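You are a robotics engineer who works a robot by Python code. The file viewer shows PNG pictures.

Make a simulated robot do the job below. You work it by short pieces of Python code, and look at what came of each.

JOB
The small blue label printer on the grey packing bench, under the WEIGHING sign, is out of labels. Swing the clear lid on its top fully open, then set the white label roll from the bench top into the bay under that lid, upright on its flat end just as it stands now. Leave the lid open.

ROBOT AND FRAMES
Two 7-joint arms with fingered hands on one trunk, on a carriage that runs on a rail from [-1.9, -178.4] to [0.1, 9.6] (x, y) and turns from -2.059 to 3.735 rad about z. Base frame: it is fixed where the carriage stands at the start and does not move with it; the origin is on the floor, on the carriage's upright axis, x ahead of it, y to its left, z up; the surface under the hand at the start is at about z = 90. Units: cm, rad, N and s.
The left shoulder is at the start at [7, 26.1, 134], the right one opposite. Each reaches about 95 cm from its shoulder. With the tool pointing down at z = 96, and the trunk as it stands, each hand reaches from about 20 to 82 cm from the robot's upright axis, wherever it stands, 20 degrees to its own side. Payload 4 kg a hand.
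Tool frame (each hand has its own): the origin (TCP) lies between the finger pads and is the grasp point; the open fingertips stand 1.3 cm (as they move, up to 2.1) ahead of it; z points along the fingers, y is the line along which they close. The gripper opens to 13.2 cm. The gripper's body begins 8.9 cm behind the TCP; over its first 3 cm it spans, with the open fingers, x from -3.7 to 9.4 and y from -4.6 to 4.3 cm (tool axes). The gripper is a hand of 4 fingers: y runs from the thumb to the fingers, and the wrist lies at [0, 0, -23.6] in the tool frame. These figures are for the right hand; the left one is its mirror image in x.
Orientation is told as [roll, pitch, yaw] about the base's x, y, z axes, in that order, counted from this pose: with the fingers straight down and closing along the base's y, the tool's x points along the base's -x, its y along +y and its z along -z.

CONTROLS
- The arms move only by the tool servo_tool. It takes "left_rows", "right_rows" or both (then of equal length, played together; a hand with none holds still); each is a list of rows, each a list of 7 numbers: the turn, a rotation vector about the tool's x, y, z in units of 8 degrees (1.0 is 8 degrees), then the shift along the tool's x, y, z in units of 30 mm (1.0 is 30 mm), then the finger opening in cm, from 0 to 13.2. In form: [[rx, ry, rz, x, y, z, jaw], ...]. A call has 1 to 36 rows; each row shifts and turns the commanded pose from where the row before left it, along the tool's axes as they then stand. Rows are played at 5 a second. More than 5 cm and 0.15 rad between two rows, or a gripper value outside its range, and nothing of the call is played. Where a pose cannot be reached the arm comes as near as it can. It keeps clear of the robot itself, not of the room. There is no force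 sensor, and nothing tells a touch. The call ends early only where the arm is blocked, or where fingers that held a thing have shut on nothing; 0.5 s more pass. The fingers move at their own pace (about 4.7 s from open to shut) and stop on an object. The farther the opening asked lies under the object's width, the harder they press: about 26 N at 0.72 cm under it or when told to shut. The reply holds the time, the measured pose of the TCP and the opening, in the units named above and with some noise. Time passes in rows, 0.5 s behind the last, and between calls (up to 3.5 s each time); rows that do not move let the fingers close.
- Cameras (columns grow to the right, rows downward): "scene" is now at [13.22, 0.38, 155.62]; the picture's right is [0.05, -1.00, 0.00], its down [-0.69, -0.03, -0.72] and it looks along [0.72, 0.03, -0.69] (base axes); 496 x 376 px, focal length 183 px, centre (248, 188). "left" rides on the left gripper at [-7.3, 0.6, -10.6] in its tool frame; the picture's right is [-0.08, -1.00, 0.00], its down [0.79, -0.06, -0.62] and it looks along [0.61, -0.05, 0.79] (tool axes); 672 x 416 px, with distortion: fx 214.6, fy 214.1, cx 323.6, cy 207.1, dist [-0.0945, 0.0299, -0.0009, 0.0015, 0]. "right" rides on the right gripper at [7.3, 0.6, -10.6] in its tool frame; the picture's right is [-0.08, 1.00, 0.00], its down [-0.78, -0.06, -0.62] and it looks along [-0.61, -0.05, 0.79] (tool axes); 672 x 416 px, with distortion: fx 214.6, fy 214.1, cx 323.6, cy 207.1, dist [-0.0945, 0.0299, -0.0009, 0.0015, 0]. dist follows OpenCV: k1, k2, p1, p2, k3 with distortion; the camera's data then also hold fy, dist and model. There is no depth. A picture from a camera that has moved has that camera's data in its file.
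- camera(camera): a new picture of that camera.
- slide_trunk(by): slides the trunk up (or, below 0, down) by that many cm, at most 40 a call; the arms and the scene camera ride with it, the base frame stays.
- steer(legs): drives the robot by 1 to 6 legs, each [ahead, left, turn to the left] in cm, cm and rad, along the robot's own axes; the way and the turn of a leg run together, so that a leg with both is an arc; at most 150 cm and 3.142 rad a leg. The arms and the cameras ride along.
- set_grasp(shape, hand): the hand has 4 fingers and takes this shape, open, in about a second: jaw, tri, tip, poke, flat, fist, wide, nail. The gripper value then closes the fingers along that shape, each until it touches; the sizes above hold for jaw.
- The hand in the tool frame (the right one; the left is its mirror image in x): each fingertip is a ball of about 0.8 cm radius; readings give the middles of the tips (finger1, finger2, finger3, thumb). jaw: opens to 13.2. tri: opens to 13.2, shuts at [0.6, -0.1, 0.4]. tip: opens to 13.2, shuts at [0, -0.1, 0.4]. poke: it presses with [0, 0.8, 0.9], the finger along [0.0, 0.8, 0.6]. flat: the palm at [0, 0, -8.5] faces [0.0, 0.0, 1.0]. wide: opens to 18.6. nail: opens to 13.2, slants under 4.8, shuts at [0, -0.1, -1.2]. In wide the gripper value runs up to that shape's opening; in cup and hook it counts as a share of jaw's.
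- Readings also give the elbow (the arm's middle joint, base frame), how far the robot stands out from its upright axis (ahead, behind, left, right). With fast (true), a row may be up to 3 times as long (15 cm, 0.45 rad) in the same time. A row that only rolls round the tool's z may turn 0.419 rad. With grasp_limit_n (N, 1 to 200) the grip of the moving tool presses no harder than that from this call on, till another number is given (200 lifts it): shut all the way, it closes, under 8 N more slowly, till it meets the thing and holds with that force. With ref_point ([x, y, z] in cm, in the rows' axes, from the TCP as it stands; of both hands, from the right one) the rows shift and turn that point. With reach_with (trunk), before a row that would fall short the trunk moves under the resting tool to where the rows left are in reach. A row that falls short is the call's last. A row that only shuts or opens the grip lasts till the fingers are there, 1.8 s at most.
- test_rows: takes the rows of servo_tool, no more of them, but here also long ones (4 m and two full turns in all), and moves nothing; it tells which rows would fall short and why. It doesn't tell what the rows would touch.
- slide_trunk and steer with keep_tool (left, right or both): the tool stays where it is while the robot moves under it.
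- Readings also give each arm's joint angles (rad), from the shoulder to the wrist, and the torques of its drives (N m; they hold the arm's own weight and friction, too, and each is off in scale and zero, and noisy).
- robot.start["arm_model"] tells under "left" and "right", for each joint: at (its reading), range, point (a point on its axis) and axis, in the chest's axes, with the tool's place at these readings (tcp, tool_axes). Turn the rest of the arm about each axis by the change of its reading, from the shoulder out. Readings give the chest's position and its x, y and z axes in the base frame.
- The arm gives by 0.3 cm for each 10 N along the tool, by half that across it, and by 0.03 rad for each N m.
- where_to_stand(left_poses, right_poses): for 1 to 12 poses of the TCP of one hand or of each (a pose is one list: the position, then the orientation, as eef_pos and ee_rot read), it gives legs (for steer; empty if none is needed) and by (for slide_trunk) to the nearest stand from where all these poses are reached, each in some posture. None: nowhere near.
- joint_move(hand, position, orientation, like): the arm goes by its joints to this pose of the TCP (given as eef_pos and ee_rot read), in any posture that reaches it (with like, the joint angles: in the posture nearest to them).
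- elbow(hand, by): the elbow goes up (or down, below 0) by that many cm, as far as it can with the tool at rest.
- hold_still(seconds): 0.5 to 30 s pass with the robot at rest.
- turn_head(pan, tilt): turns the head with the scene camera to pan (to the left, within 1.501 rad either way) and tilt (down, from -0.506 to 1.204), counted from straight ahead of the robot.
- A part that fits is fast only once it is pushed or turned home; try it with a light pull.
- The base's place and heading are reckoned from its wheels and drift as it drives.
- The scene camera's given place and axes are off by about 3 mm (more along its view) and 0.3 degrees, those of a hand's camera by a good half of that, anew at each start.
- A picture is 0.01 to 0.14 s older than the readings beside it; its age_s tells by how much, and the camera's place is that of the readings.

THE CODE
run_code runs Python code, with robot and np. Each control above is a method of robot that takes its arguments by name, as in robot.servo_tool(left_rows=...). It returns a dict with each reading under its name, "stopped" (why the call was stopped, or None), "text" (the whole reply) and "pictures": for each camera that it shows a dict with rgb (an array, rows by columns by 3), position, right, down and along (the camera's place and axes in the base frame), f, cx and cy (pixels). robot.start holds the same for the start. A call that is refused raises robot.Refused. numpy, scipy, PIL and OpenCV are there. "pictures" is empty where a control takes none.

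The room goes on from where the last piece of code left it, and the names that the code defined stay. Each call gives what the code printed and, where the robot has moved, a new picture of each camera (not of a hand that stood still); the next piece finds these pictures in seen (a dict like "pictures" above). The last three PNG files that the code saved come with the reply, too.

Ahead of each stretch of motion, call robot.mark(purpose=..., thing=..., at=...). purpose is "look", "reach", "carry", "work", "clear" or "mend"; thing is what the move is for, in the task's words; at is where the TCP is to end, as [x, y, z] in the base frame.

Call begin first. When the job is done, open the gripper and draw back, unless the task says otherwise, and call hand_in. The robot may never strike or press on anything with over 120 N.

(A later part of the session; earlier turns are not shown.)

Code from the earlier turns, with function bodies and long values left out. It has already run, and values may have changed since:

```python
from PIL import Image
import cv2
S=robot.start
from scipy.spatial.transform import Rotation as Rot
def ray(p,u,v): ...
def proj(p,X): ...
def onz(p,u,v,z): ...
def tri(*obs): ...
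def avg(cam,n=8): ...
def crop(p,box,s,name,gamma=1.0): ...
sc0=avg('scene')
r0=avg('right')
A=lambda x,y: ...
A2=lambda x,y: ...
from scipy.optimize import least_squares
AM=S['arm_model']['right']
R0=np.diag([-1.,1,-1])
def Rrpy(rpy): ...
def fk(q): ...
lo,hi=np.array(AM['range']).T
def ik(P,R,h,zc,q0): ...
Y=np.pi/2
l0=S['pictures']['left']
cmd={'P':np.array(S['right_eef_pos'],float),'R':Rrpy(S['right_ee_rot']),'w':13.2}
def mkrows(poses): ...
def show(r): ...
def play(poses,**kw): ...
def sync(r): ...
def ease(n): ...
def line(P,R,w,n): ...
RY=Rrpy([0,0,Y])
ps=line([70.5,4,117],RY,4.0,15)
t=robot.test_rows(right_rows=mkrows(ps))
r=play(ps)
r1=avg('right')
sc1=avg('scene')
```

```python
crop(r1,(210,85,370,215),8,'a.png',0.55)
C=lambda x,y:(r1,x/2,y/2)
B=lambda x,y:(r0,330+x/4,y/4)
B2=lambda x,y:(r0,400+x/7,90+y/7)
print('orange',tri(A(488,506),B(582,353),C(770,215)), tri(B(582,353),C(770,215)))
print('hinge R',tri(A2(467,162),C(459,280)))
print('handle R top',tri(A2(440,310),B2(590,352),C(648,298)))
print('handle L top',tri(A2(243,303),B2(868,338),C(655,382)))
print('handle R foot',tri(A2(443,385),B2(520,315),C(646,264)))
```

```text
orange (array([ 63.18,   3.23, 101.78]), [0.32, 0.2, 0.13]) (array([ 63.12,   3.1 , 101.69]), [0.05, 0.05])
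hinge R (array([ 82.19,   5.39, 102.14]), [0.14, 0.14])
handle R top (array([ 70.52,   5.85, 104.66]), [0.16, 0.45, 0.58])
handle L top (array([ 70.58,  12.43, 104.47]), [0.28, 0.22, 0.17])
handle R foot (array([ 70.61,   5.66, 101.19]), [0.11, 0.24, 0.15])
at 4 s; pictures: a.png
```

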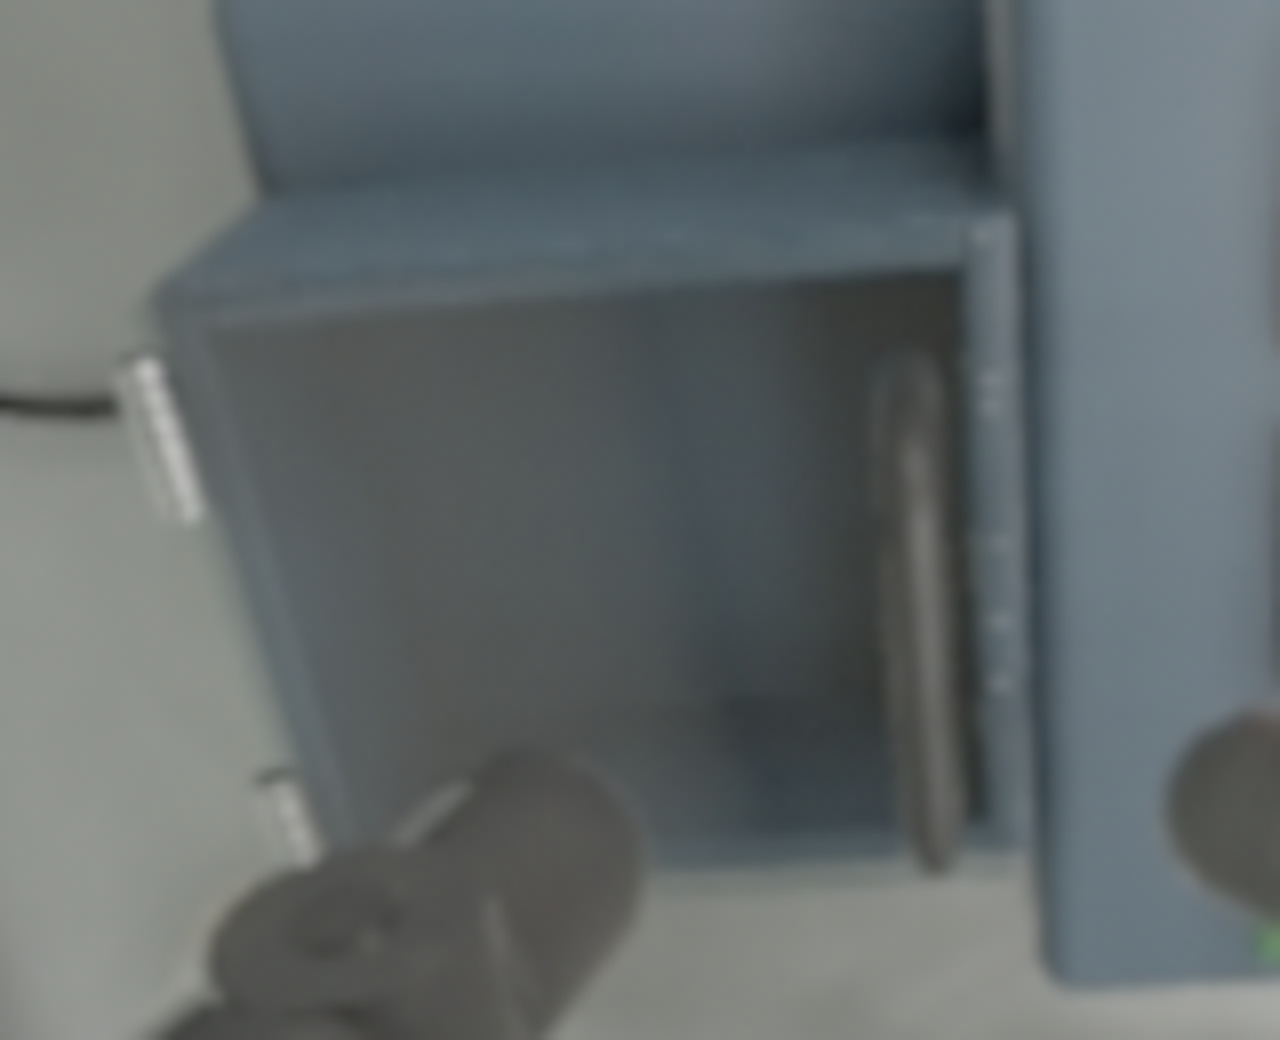

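```python
robot.mark(purpose='reach',thing='clear lid of the label printer',at=[70.6,9.1,104])
r=robot.steer(legs=[[0,0,1.2]],keep_tool='right');show(r);print(r['text'][:300])
h=r['robot x, y, heading'][2]
r=robot.turn_head(pan=float(-h+0.02),tilt=0.65);show(r);sync(r)
r2=avg('right');sc2=avg('scene')
print(sc2['position'],sc2['along'])
crop(r2,(210,85,370,215),8,'a.png',0.55)
crop(sc2,(180,90,330,270),6,'b.png',0.7)
```

```text
stopped None t 14.2
  right_eef_pos [70.29, 2.51, 117.24]
  right_ee_rot [0.002, -0.006, 1.551]
  right_width 4.0
  right_fingertips [[2.36, 10.24, -1.18], [0.04, 2.74, 0.55], [-2.27, 10.13, -1.25], [0.0, -2.93, 0.24]]
  right_joint angles [1.644, 1.927, -1.421, 1.765, -1.548, 1.787, 1.033]
  right_joint torques [1.14, -1.9, 9.79, 1.8, 1.19, 0.09, 0.13]
  right_elbow [56.0, -27.04, 133.45]
  robot x, y, heading [0.17, 0.05, 1.177]
  chest position [-0.01, 0.2, 133.8]
time_s: 14.2
left_eef_pos: [-6.53, 48.05, 133.68]
left_ee_rot: [0.001, 0.0, 1.174]
left_width: 13.16
left_shape: jaw
left_fingertips: [[-2.29, 7.43, 0.47], [0.02, 7.38, 0.54], [2.38, 7.42, 0.45], [-0.01, -7.61, 0.44]]
left_joint angles: [-0.394, 2.393, 0.7, 1.911, -0.824, 1.449, -0.827]
left_joint t
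stopped None t 16.0
  right_eef_pos [70.28, 2.49, 117.23]
  right_ee_rot [0.002, -0.005, 1.552]
  right_width 4.0
  right_fingertips [[2.36, 10.24, -1.18], [0.04, 2.74, 0.55], [-2.27, 10.13, -1.25], [0.0, -2.93, 0.24]]
  right_joint angles [1.644, 1.927, -1.421, 1.765, -1.548, 1.787, 1.033]
  right_joint torques [1.52, -1.79, 9.78, 1.81, 1.19, 0.01, 0.14]
  right_elbow [56.0, -27.04, 133.45]
  robot x, y, heading [0.17, 0.05, 1.177]
  chest position [-0.01, 0.19, 133.8]
[ 10.61   4.79 156.37] [ 0.8   0.02 -0.6 ]
at 16 s; pictures: scene, right, left, a.png, b.png
```

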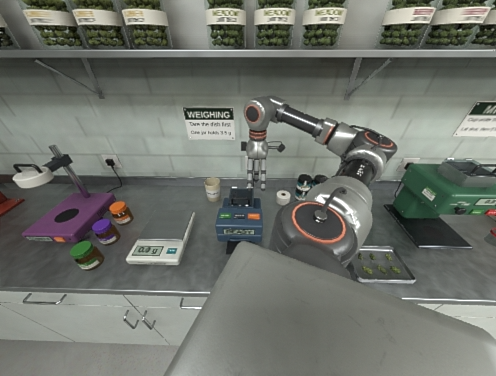

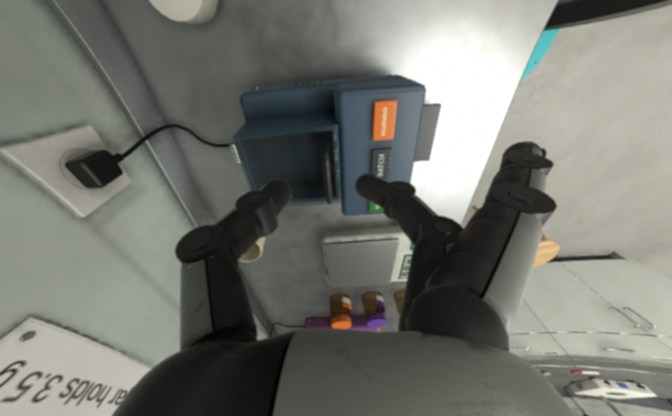

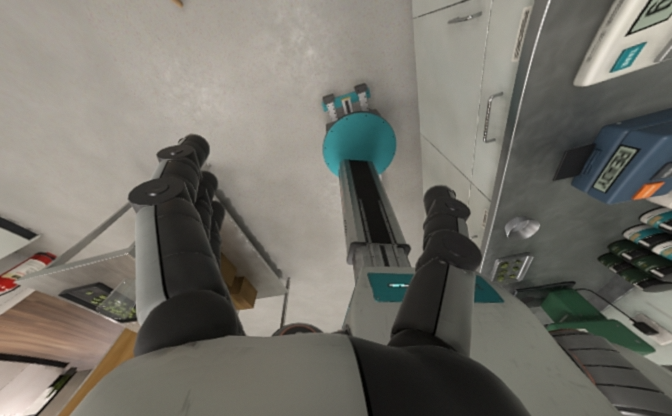

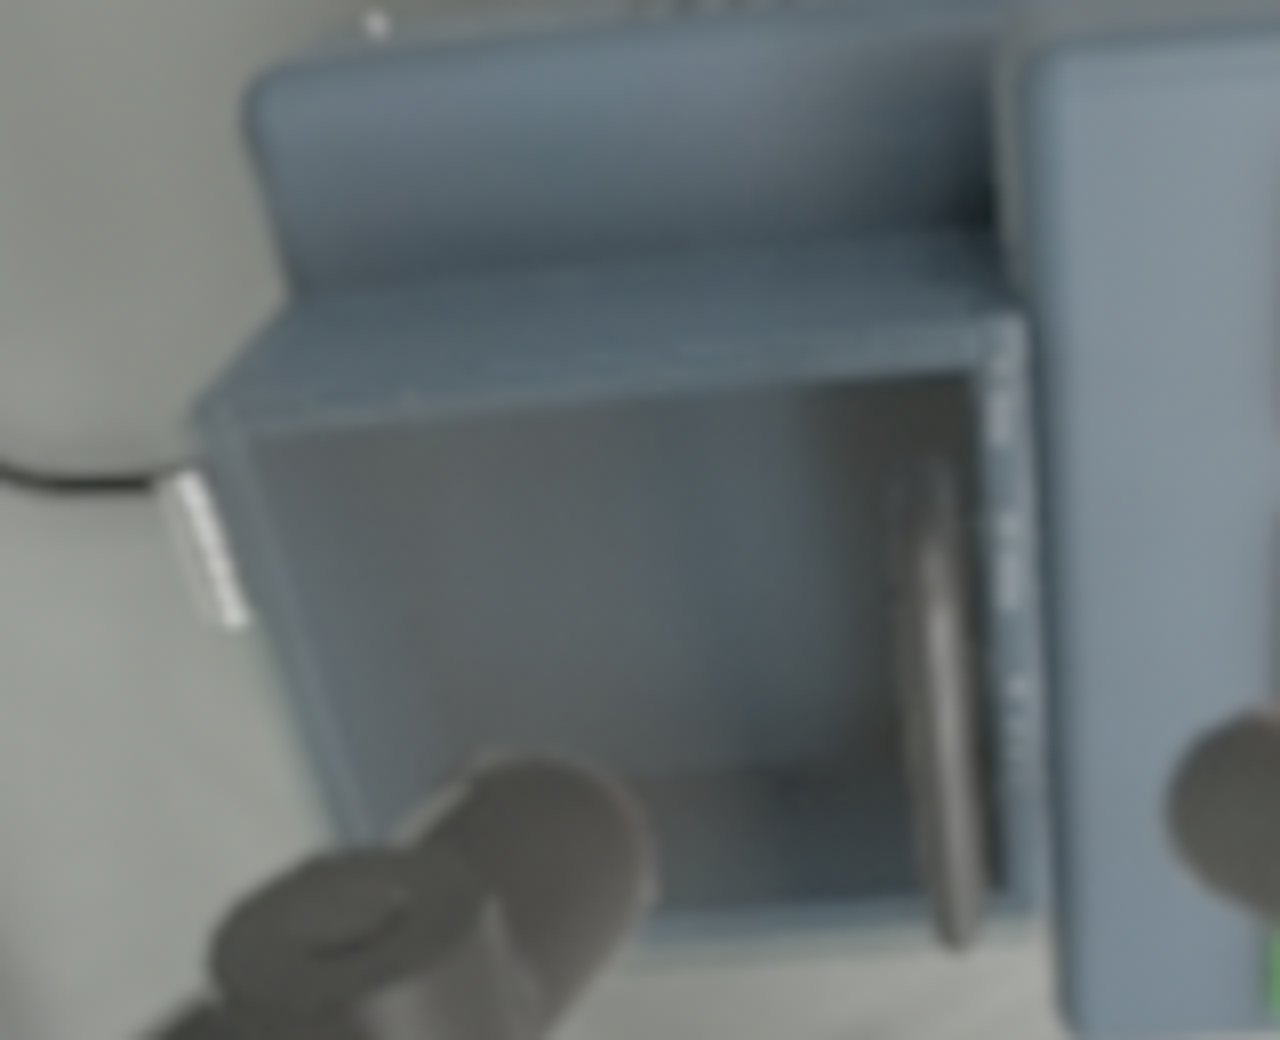

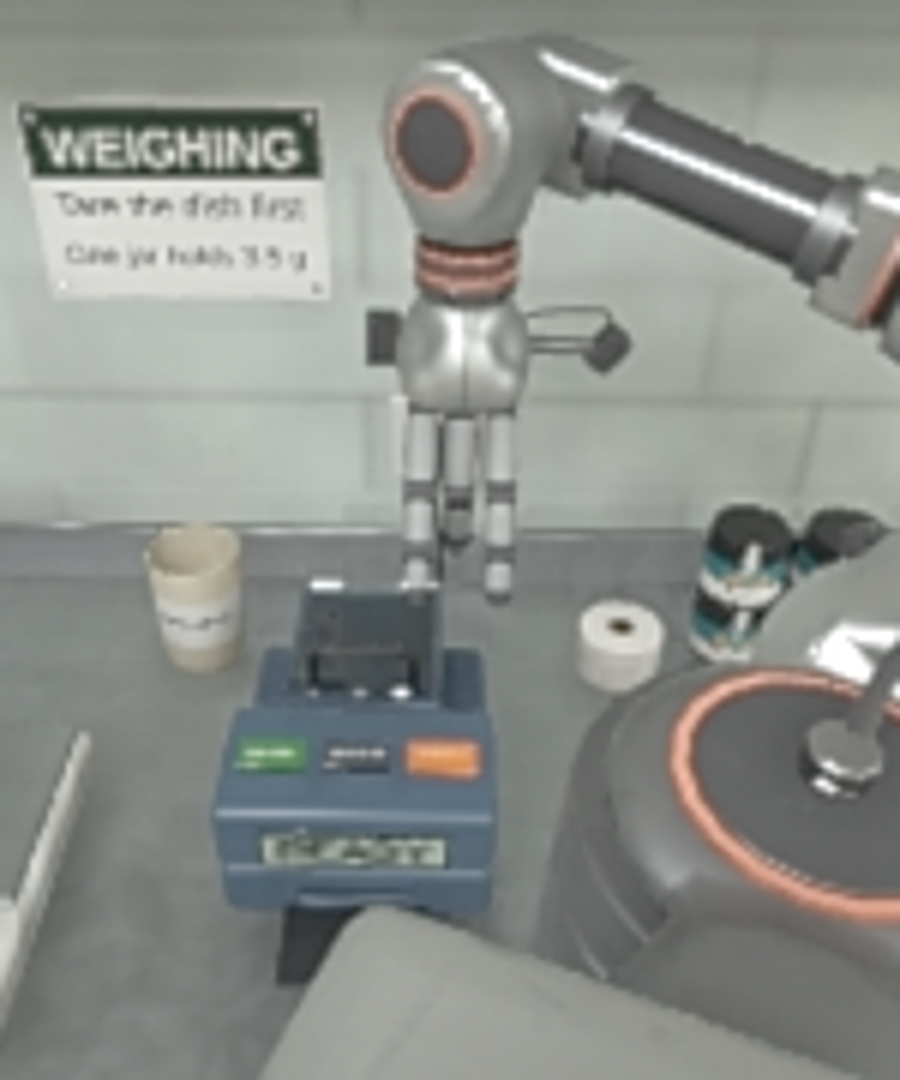

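```python
def blob(p,kind):
    a=np.asarray(p['rgb'],float);R_,G_,B_=a[...,0],a[...,1],a[...,2]
    c=proj(p,[63.2,3.2,101.7])[0]
    m=(R_-B_>60)&(R_-G_>30)
    yy,xx=np.mgrid[:a.shape[0],:a.shape[1]]
    m&=np.hypot(xx-c[0],yy-c[1])<60
    h=cv2.convexHull(np.stack([xx[m],yy[m]],1).astype(np.int32));M=cv2.moments(h)
    return M['m10']/M['m00']+.5,M['m01']/M['m00']+.5
for n,p in dict(sc0=sc0,r0=r0,r1=r1,r2=r2,sc2=sc2).items():
    print(n,blob(p,0),onz(p,*blob(p,0),101.7))
D=lambda x,y:(r2,210+x/8,85+y/8)
D1=lambda x,y:(r1,210+x/8,85+y/8)
E=lambda x,y:(sc2,180+x/6,90+y/6)
print('hinge',tri(A2(467,162),D(198,550)),tri(A2(467,162),D1(160,442)))
for z in (101,101.5,102): print(z,onz(*D(198,550),z),onz(*D1(160,442),z),onz(*D1(275,775),z),onz(*D1(138,358),z),onz(*D1(182,525),z),onz(*E(327,585),z),onz(*A2(267,150),z))
print('bay inner',[onz(*D(*c),100.9) for c in [(245,435),(975,372),(1005,888)]])
print('bay inner',[onz(*D1(*c),100.9) for c in [(215,335),(962,268),(988,820)]])
print('lid outer',[onz(*D(*c),101.3) for c in [(192,405),(1025,312),(1050,918)]])
print('handle L',tri(E(313,655),D(958,935)),'R',tri(E(412,657),D(938,590)))
print('bar',onz(*D(958,930),104.4),onz(*D(945,720),104.4),onz(*D1(935,850),104.4),onz(*D1(925,620),104.4))
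print('bar w',onz(*D(915,720),104.4),onz(*D(975,720),104.4))
for u,v in [(276,192),(250,201),(200,243),(368,186),(401,189),(440,227)]:
    o,d=ray(r2,u,v);Rr=Rrpy(r['right_ee_rot']);o=Rr.T@(o-r['right_eef_pos']);d=Rr.T@d
    print((u,v),o+d*(0-o[0])/d[0],o+d*(0.95-o[0])/d[0])
```

```text
sc0 (246.06078431372546, 198.51960784313724) [ 63.33   3.48 101.7 ]
r0 (474.90394973070016, 88.43117893476959) [ 63.17   2.96 101.7 ]
r1 (384.5218068535825, 107.58777716694154) [ 63.14   3.14 101.7 ]
r2 (384.28340120224937, 120.21650184215629) [ 63.11   3.16 101.7 ]
sc2 (287.3648095043015, 219.0545541444763) [ 62.18 -10.08 101.7 ]
hinge (array([ 82.21,   5.43, 102.14]), [0.1, 0.1]) (array([ 82.1 ,   5.39, 102.22]), [0.13, 0.13])
101 [ 82.71   5.79 101.  ] [ 82.63   5.67 101.  ] [ 82.61  12.05 101.  ] [ 82.53   4.29 101.  ] [ 82.73   7.11 101.  ] [ 83.78  13.01 101.  ] [ 84.2   13.81 101.  ]
101.5 [ 82.47   5.59 101.5 ] [ 82.39   5.51 101.5 ] [ 82.37  11.77 101.5 ] [ 82.29   4.15 101.5 ] [ 82.49   6.92 101.5 ] [ 83.12  12.93 101.5 ] [ 83.55  13.69 101.5 ]
102 [ 82.22   5.39 102.  ] [ 82.15   5.34 102.  ] [ 82.13  11.48 102.  ] [ 82.05   4.01 102.  ] [ 82.25   6.73 102.  ] [ 82.46  12.86 102.  ] [ 82.9   13.57 102.  ]
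bay inner [array([ 81.3 ,   3.97, 100.9 ]), array([ 69.43,   4.24, 100.9 ]), array([ 69.6 ,  14.26, 100.9 ])]
bay inner [array([ 81.22,   4.09, 100.9 ]), array([ 69.46,   4.16, 100.9 ]), array([ 69.59,  14.2 , 100.9 ])]
lid outer [array([ 81.82,   3.25, 101.3 ]), array([ 68.61,   3.25, 101.3 ]), array([ 68.79,  14.77, 101.3 ])]
handle L (array([ 70.52,  12.71, 104.57]), [0.15, 0.15]) R (array([ 70.19,   5.8 , 105.03]), [0.14, 0.14])
bar [ 70.46  12.56 104.4 ] [ 70.34   8.46 104.4 ] [ 70.5   12.44 104.4 ] [ 70.35   8.3  104.4 ]
bar w [ 70.8    8.41 104.4 ] [ 69.87   8.51 104.4 ]
(276, 192) [ 0.   -3.14  0.75] [ 0.95 -2.67 -0.7 ]
(250, 201) [ 0.   -4.64 -0.05] [ 0.95 -3.99 -1.41]
(200, 243) [ 0.   -6.38 -3.45] [ 0.95 -5.49 -4.36]
(368, 186) [0.   2.7  0.73] [ 0.95  2.41 -0.72]
(401, 189) [0.   4.6  0.17] [ 0.95  4.07 -1.21]
(440, 227) [ 0.    5.53 -3.26] [ 0.95  4.88 -4.2 ]
at 16 s; pictures: none, as the robot has not moved
```

```python
RG=Rrpy([0,0,-0.014])
ps=line([70.4,9.25,108.0],RG,10.2,15)
t=robot.test_rows(right_rows=mkrows(ps));print(t['text'])
if t['text'].startswith('every'):
    robot.mark(purpose='reach',thing='handle of the clear lid',at=[70.4,9.25,104.2])
    r=play(ps)
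    r3=avg('right');sc3=avg('scene')
    crop(r3,(200,80,460,290),5,'a.png',0.55)
    crop(sc3,(190,140,310,250),8,'b.png',0.7)
```

```text
every row is in reach
right fingertips at the last pose, as now bent (base frame): [[68.3, 19.4, 109.1], [70.5, 12.0, 107.4], [72.9, 19.4, 109.1], [70.4, 6.2, 107.6]]
stopped None t 19.4
  right_eef_pos [70.52, 9.19, 108.0]
  right_ee_rot [0.002, 0.002, -0.015]
  right_width 10.13
  right_fingertips [[2.36, 10.24, -1.18], [-0.03, 5.75, 0.58], [-2.27, 10.13, -1.25], [0.01, -6.12, 0.35]]
  right_joint angles [1.541, 1.775, -1.602, 1.726, -1.571, 1.508, 2.709]
  right_joint torques [3.09, 1.33, 9.47, 1.64, 1.15, 0.16, 0.16]
  right_elbow [59.24, -22.01, 133.77]
  robot x, y, heading [0.17, 0.05, 1.177]
  chest position [-0.09, 0.0, 133.6]
  cmd [ 70.4    9.25 108.  ]
at 19 s; pictures: scene, right, a.png, b.png
```

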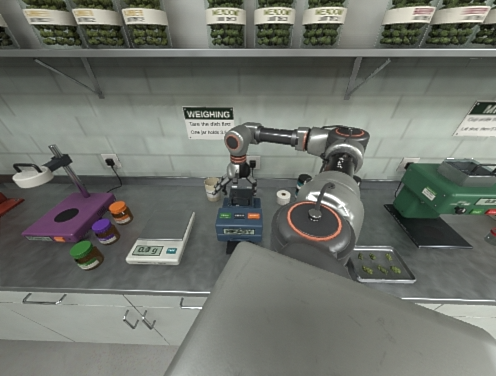

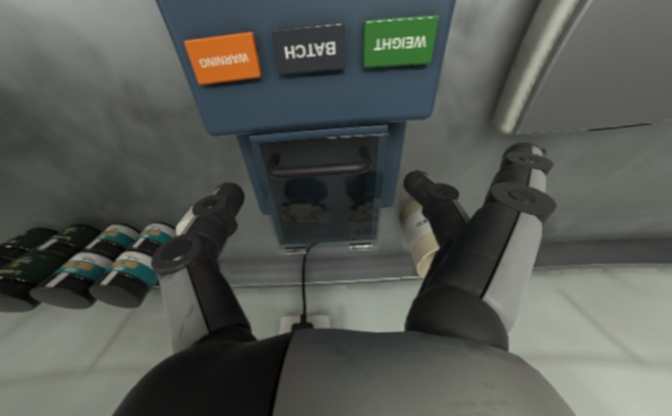

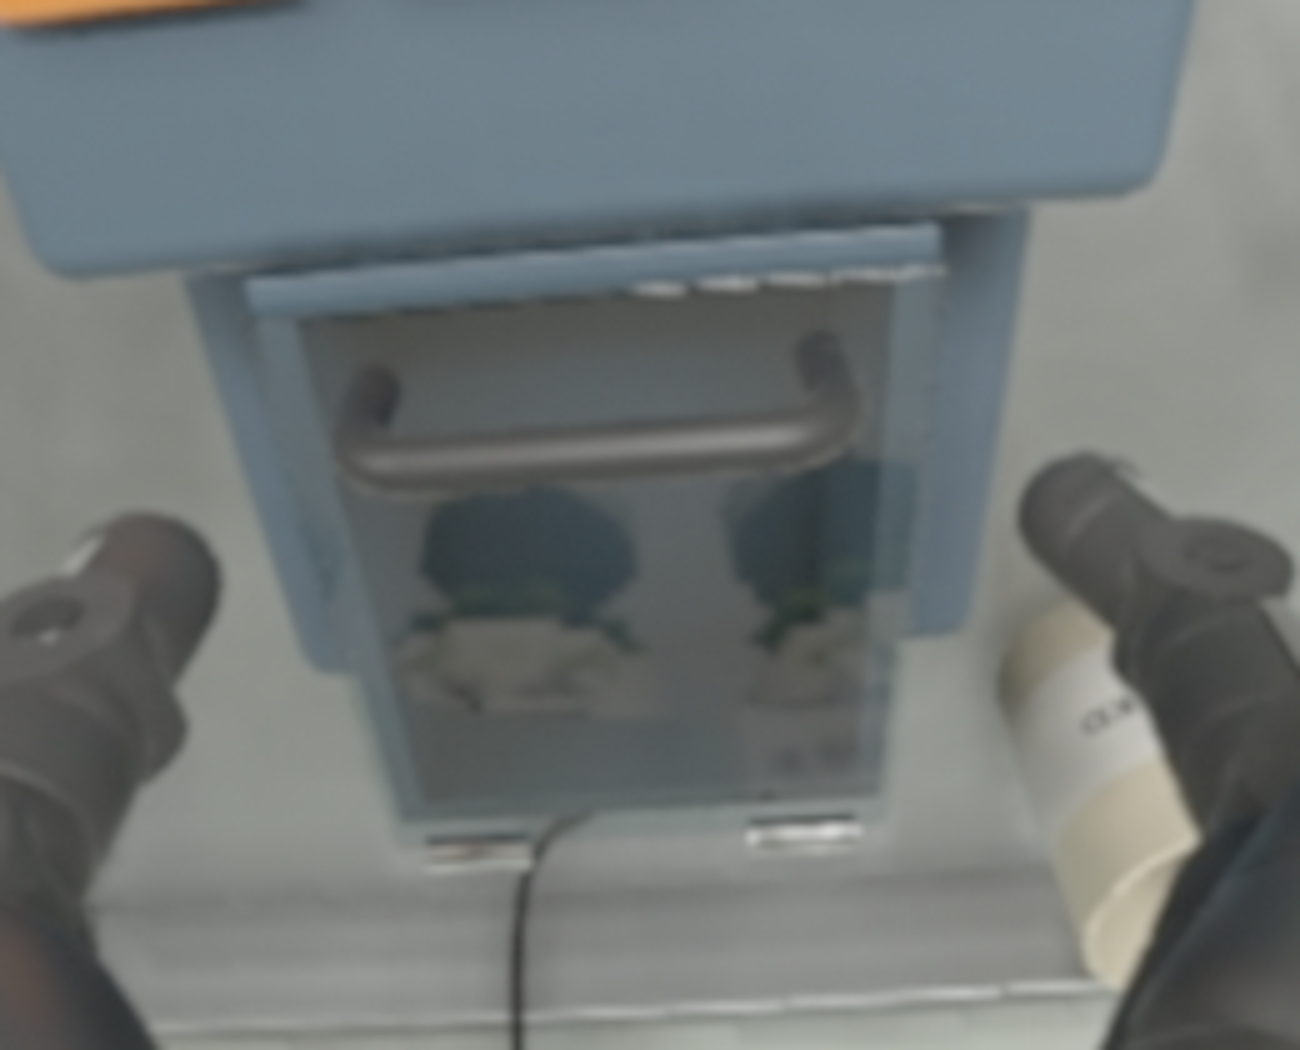

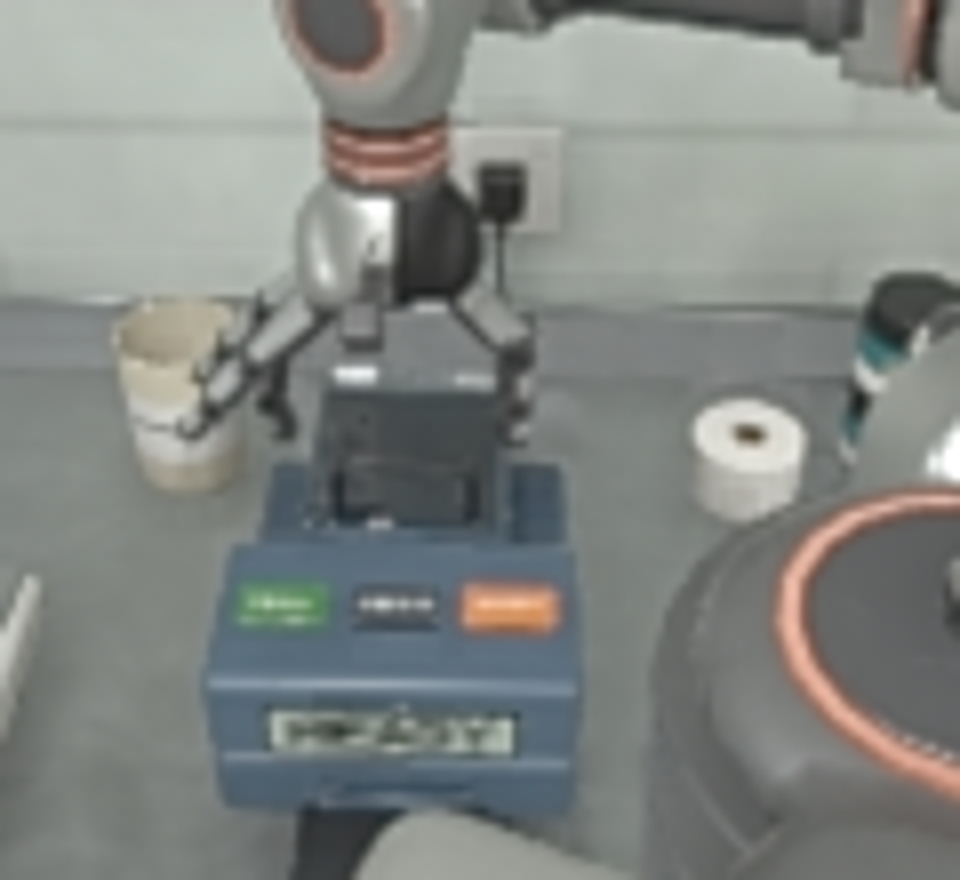

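```python
F=lambda x,y:(r3,200+x/5,80+y/5)
def onx(p,u,v,x):
    o,r=ray(p,u,v); return o+r*(x-o[0])/r[0]
print('orange',tri((r3,*blob(r3,0)),(r2,*blob(r2,0)),(r1,*blob(r1,0)),(r0,*blob(r0,0))))
print('hinge R',tri(F(480,852),D(198,550),D1(160,442)))
print('hinge L inner end',tri(F(750,833),D1(275,775)))
print('hinge L',onz(*F(806,831),101.5))
print('bay back R inner',tri(F(425,818),D(245,435),D1(215,335)))
print('lid front R',tri(F(252,318),D(1025,312),D1(1015,205)))
print('lid front L',tri(F(943,270),D(1050,918)))
print('foot R',tri(F(377,388),B2(520,315)),'foot L',tri(F(820,352),B2(810,298)))
for c in [(377,388),(358,435),(385,468),(600,452),(805,436),(838,400),(820,352),(332,440),(862,400),(600,425),(600,480)]: print(c,onx(*F(*c),70.38))
# overlay a handle model in three views
def overlay(p,box,s,pts,name,gamma=0.55):
    im=np.array(crop(p,box,s,name,gamma))
    for u,v in proj(p,pts): cv2.circle(im,(int((u-box[0])*s),int((v-box[1])*s)),3,(255,40,40),-1)
    Image.fromarray(im).save(name)
hx=lambda y:70.38+0.012*(y-9.2)
H=[[hx(y),y,z] for y in (5.6,12.7) for z in (101.4,102.4,103.4)]+[[hx(y),y,104.4] for y in np.linspace(6.6,11.7,5)]
overlay(r3,(250,120,400,200),8,H,'a.png');overlay(r2,(280,120,380,220),8,H,'b.png');overlay(r0,(450,110,550,160),10,H,'c.png')
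```

```text
orange (array([ 63.11,   3.07, 101.72]), [0.11, 0.08, 0.07, 0.12])
hinge R (array([ 81.78,   5.04, 102.69]), [0.17, 0.11, 0.07])
hinge L inner end (array([ 81.85,  11.15, 102.45]), [0.07, 0.07])
hinge L [ 82.91  12.52 101.5 ]
bay back R inner (array([ 80.78,   3.7 , 102.14]), [0.13, 0.14, 0.11])
lid front R (array([ 68.78,   3.11, 102.03]), [0.31, 0.16, 0.15])
lid front L (array([ 68.97,  14.14, 102.42]), [0.22, 0.22])
foot R (array([ 70.48,   5.05, 102.11]), [0.02, 0.02]) foot L (array([ 70.5 ,  12.46, 102.06]), [0.02, 0.02])
(377, 388) [ 70.38   5.1  102.29]
(358, 435) [ 70.38   5.11 103.98]
(385, 468) [ 70.38   5.74 105.13]
(600, 452) [ 70.38   8.87 105.21]
(805, 436) [ 70.38  11.76 105.22]
(838, 400) [ 70.38  12.4  104.17]
(820, 352) [ 70.38  12.41 102.39]
(332, 440) [ 70.38   4.72 104.07]
(862, 400) [ 70.38  12.75 104.23]
(600, 425) [ 70.38   8.86 104.36]
(600, 480) [ 70.38   8.88 106.01]
at 19 s; pictures: a.png, b.png, c.png
```

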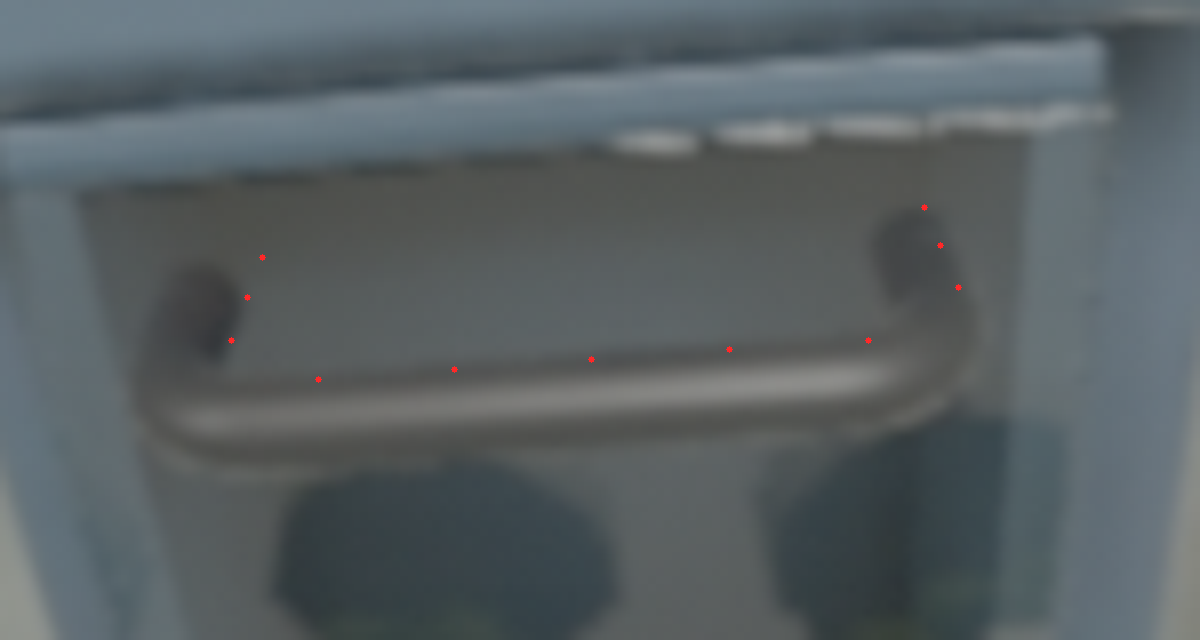

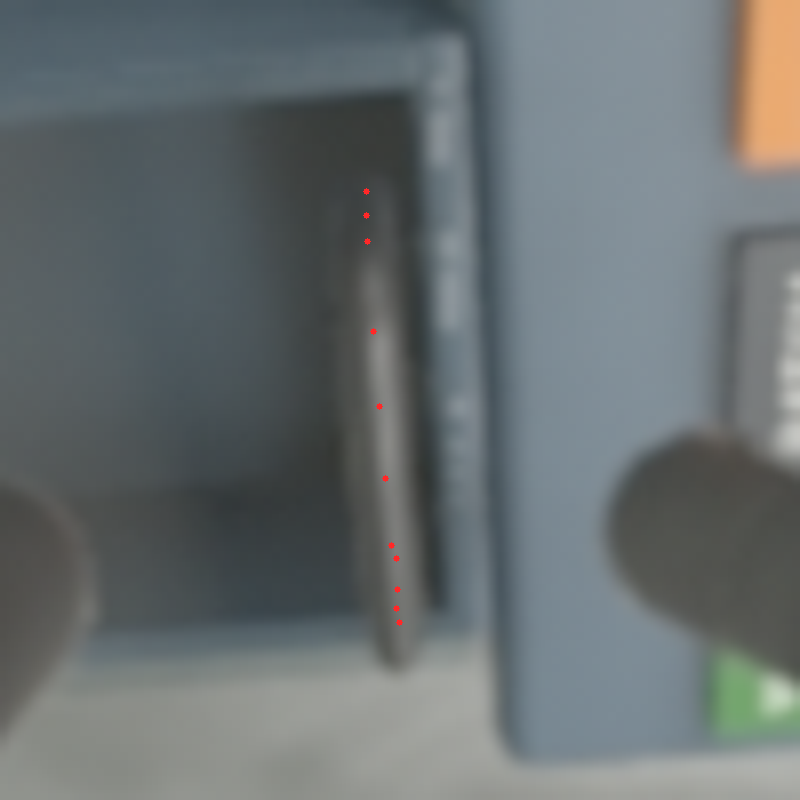

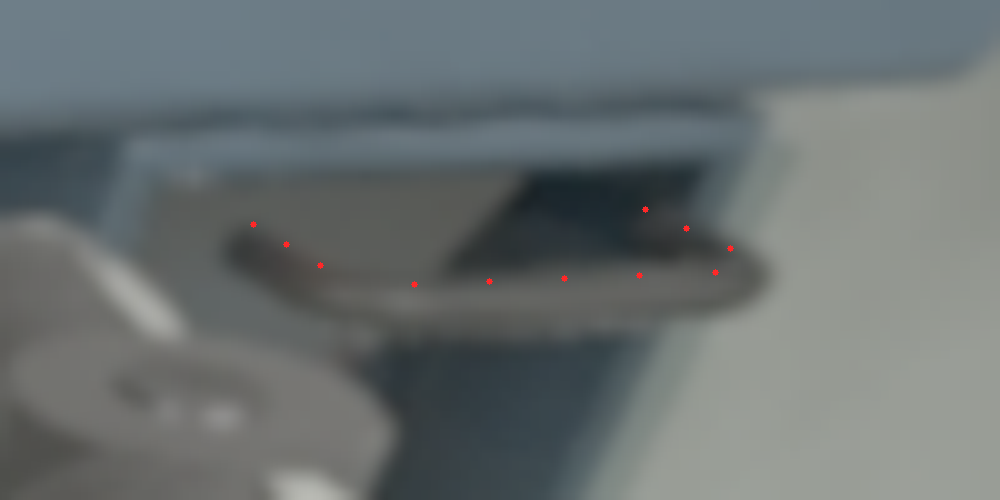

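```python
robot.mark(purpose='reach',thing='handle of the clear lid',at=[70.4,8.9,104.65])
G=np.array([70.33,8.95,104.65])
ps=line(G,RG,9.6,4)+[(G,RG,0.0)]
r=play(ps,grasp_limit_n=6)
r4=avg('right',4)
crop(r4,(200,100,460,310),5,'a.png',0.55)
```

```text
stopped None t 22.2
  right_eef_pos [70.32, 8.98, 104.57]
  right_ee_rot [0.002, 0.001, -0.013]
  right_width 7.56
  right_fingertips [[2.37, 9.65, -0.71], [-0.02, 4.5, 0.51], [-2.25, 9.66, -0.65], [0.06, -4.89, 0.42]]
  right_joint angles [1.492, 1.772, -1.658, 1.723, -1.578, 1.405, 2.707]
  right_joint torques [3.24, 2.08, 9.6, 1.64, 1.08, 0.15, 0.15]
  right_elbow [59.47, -21.97, 133.39]
  robot x, y, heading [0.17, 0.05, 1.177]
  chest position [-0.09, 0.04, 133.6]
  cmd [ 70.33   8.95 104.65]
at 22 s; pictures: scene, right, a.png
```

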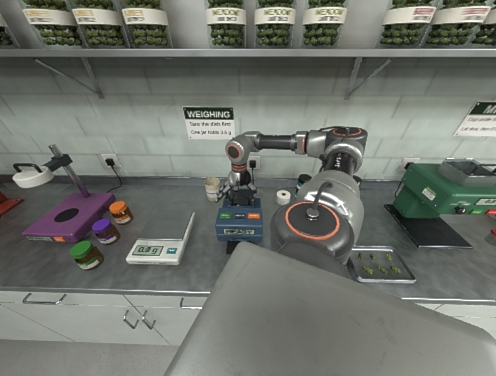

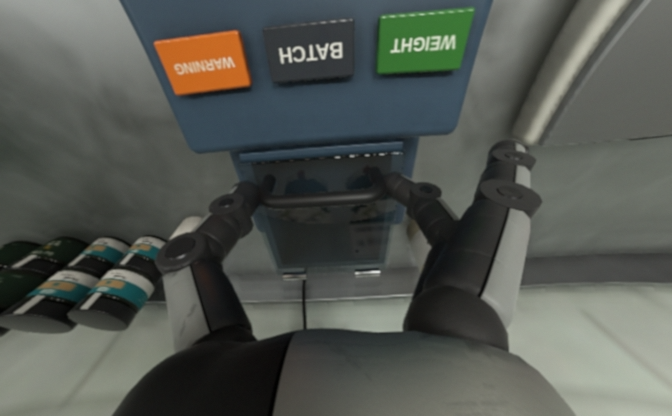

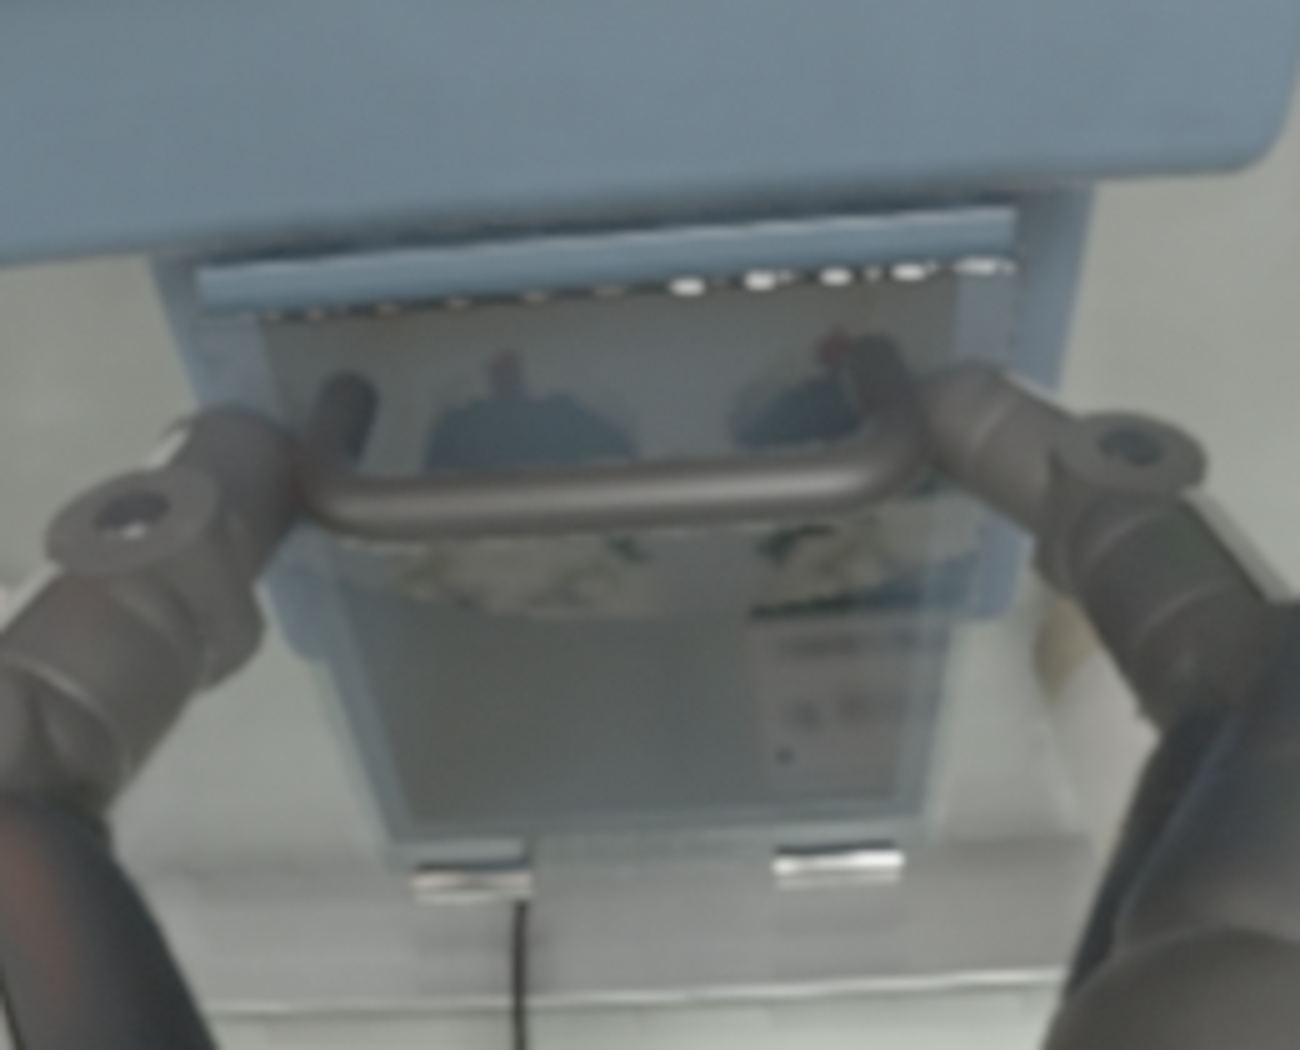

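```python
G4=lambda x,y:(r4,200+x/5,100+y/5)
print('hinge R',tri(G4(472,885),F(480,852),D(198,550),D1(160,442)))
print('hinge L inner',tri(G4(775,868),F(750,833),D1(275,775)))
print('bar',onx(*G4(610,500),70.4))
Hh=np.array([81.8,8.62,102.5]);ax=np.array([0.012,1,0]);ax/=np.linalg.norm(ax)
tipoff=np.array([0,0,0.46])
C0=G+RG@tipoff
def lidpose(th,w=0.0):
    c=Hh+Rot.from_rotvec(ax*np.radians(th)).apply(C0-Hh)
    tilt=np.radians(7)*np.clip(th/105,0,1)
    R=Rot.from_rotvec(ax*tilt).as_matrix()@RG
    return (c-R@tipoff,R,w)
print(lidpose(105)[0],lidpose(105)[1][:,2])
t=robot.test_rows(right_rows=mkrows([lidpose(a) for a in np.arange(5,121,5)]));print(t['text'])
robot.mark(purpose='work',thing='clear lid of the label printer',at=[float(v) for v in lidpose(105)[0]])
r=play([lidpose(50*s) for s in ease(11)])
r5=avg('right',4)
crop(r5,(190,40,470,270),5,'a.png',0.55)
```

```text
hinge R (array([ 81.77,   5.04, 102.7 ]), [0.01, 0.17, 0.11, 0.07])
hinge L inner (array([ 81.84,  11.17, 102.53]), [0.1, 0.12, 0.03])
bar [ 70.4    8.92 105.31]
[ 86.46   8.76 113.6 ] [-0.12  0.   -0.99]
every row is in reach
right fingertips at the last pose, as now bent (base frame): [[87.0, 18.3, 112.9], [89.1, 13.1, 111.5], [91.6, 18.2, 112.4], [89.0, 3.7, 111.6]]
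stopped None t 24.9
  right_eef_pos [75.65, 8.84, 112.6]
  right_ee_rot [0.006, 0.063, -0.011]
  right_width 7.52
  right_fingertips [[2.22, 8.15, 0.32], [0.02, 4.35, 0.55], [-2.27, 8.18, 0.28], [0.06, -4.89, 0.42]]
  right_joint angles [1.531, 1.707, -1.473, 1.47, -1.517, 1.662, 2.524]
  right_joint torques [3.91, 1.51, 9.53, 1.55, 1.08, 0.07, 0.1]
  right_elbow [60.32, -19.69, 133.81]
  robot x, y, heading [0.17, 0.05, 1.177]
  chest position [-0.12, 0.02, 133.6]
  cmd [ 75.75   8.88 112.83]
at 25 s; pictures: scene, right, a.png
```

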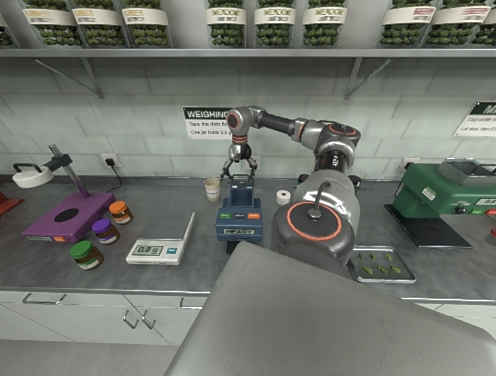

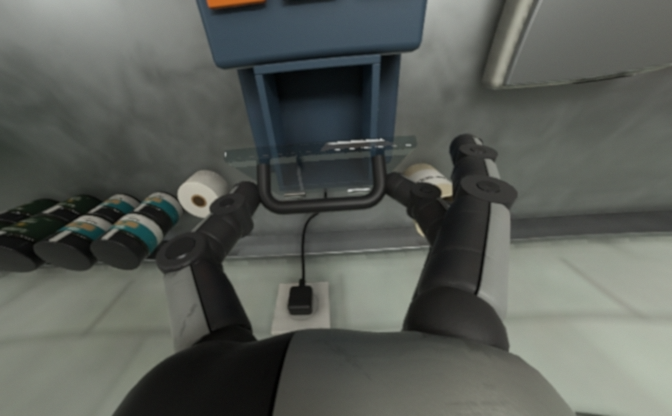

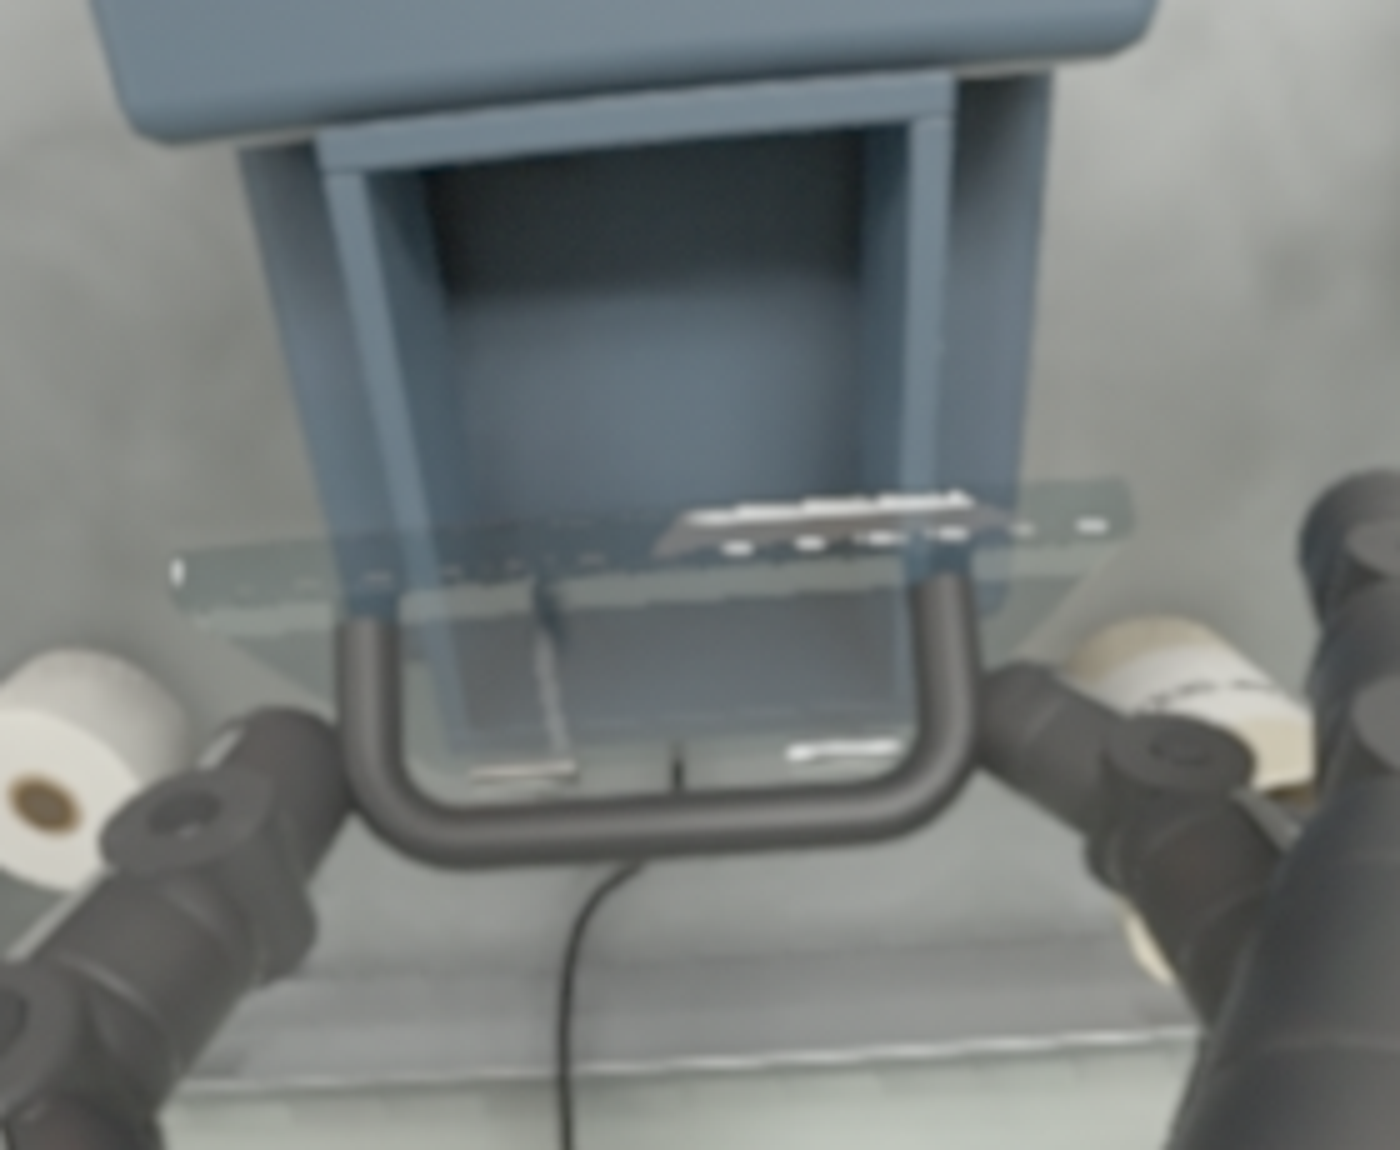

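```python
BAR0=np.array([70.42,8.8,105.2])
def lidpts(th,pts): return Hh+Rot.from_rotvec(ax*np.radians(th)).apply(np.array(pts,float)-Hh)
def lidang(p,u,v,X0=BAR0,rng=(0,140)):
    o,d=ray(p,u,v);n=np.cross(d,ax);n/=np.linalg.norm(n)
    ths=np.arange(*rng,0.1);e=[abs((lidpts(t,X0)-o)@n) for t in ths]
    return ths[int(np.argmin(e))],min(e)
G5=lambda x,y:(r5,190+x/5,40+y/5)
print('angle',lidang(*G5(660,826),rng=(20,80)))
print('bay corners',onz(*G5(365,175),101.9),onz(*G5(912,122),101.9),'before',onz(*F(298,320),101.9),onz(*F(893,280),101.9))
r=play([lidpose(50+44*s) for s in ease(9)])
r6=avg('right',4)
crop(r6,(150,0,510,270),4,'a.png',0.55)
```

```text
angle (np.float64(49.80000000000042), np.float64(0.0012832234002846444))
bay corners [ 69.42   4.01 101.9 ] [ 69.49  13.73 101.9 ] before [ 69.22   3.95 101.9 ] [ 69.45  13.64 101.9 ]
stopped None t 27.0
  right_eef_pos [84.52, 8.75, 114.08]
  right_ee_rot [0.003, 0.109, -0.015]
  right_width 7.55
  right_fingertips [[2.22, 8.15, 0.32], [-0.02, 4.41, 0.44], [-2.27, 8.18, 0.28], [-0.08, -4.79, 0.33]]
  right_joint angles [1.525, 1.532, -1.4, 1.004, -1.569, 1.761, 2.239]
  right_joint torques [6.48, 2.87, 9.25, 2.78, 1.2, -0.01, 0.2]
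  right_elbow [62.78, -13.92, 133.88]
  robot x, y, heading [0.17, 0.05, 1.177]
  chest position [-0.07, 0.03, 133.6]
  cmd [ 84.34   8.78 114.28]
at 27 s; pictures: scene, right, a.png
```

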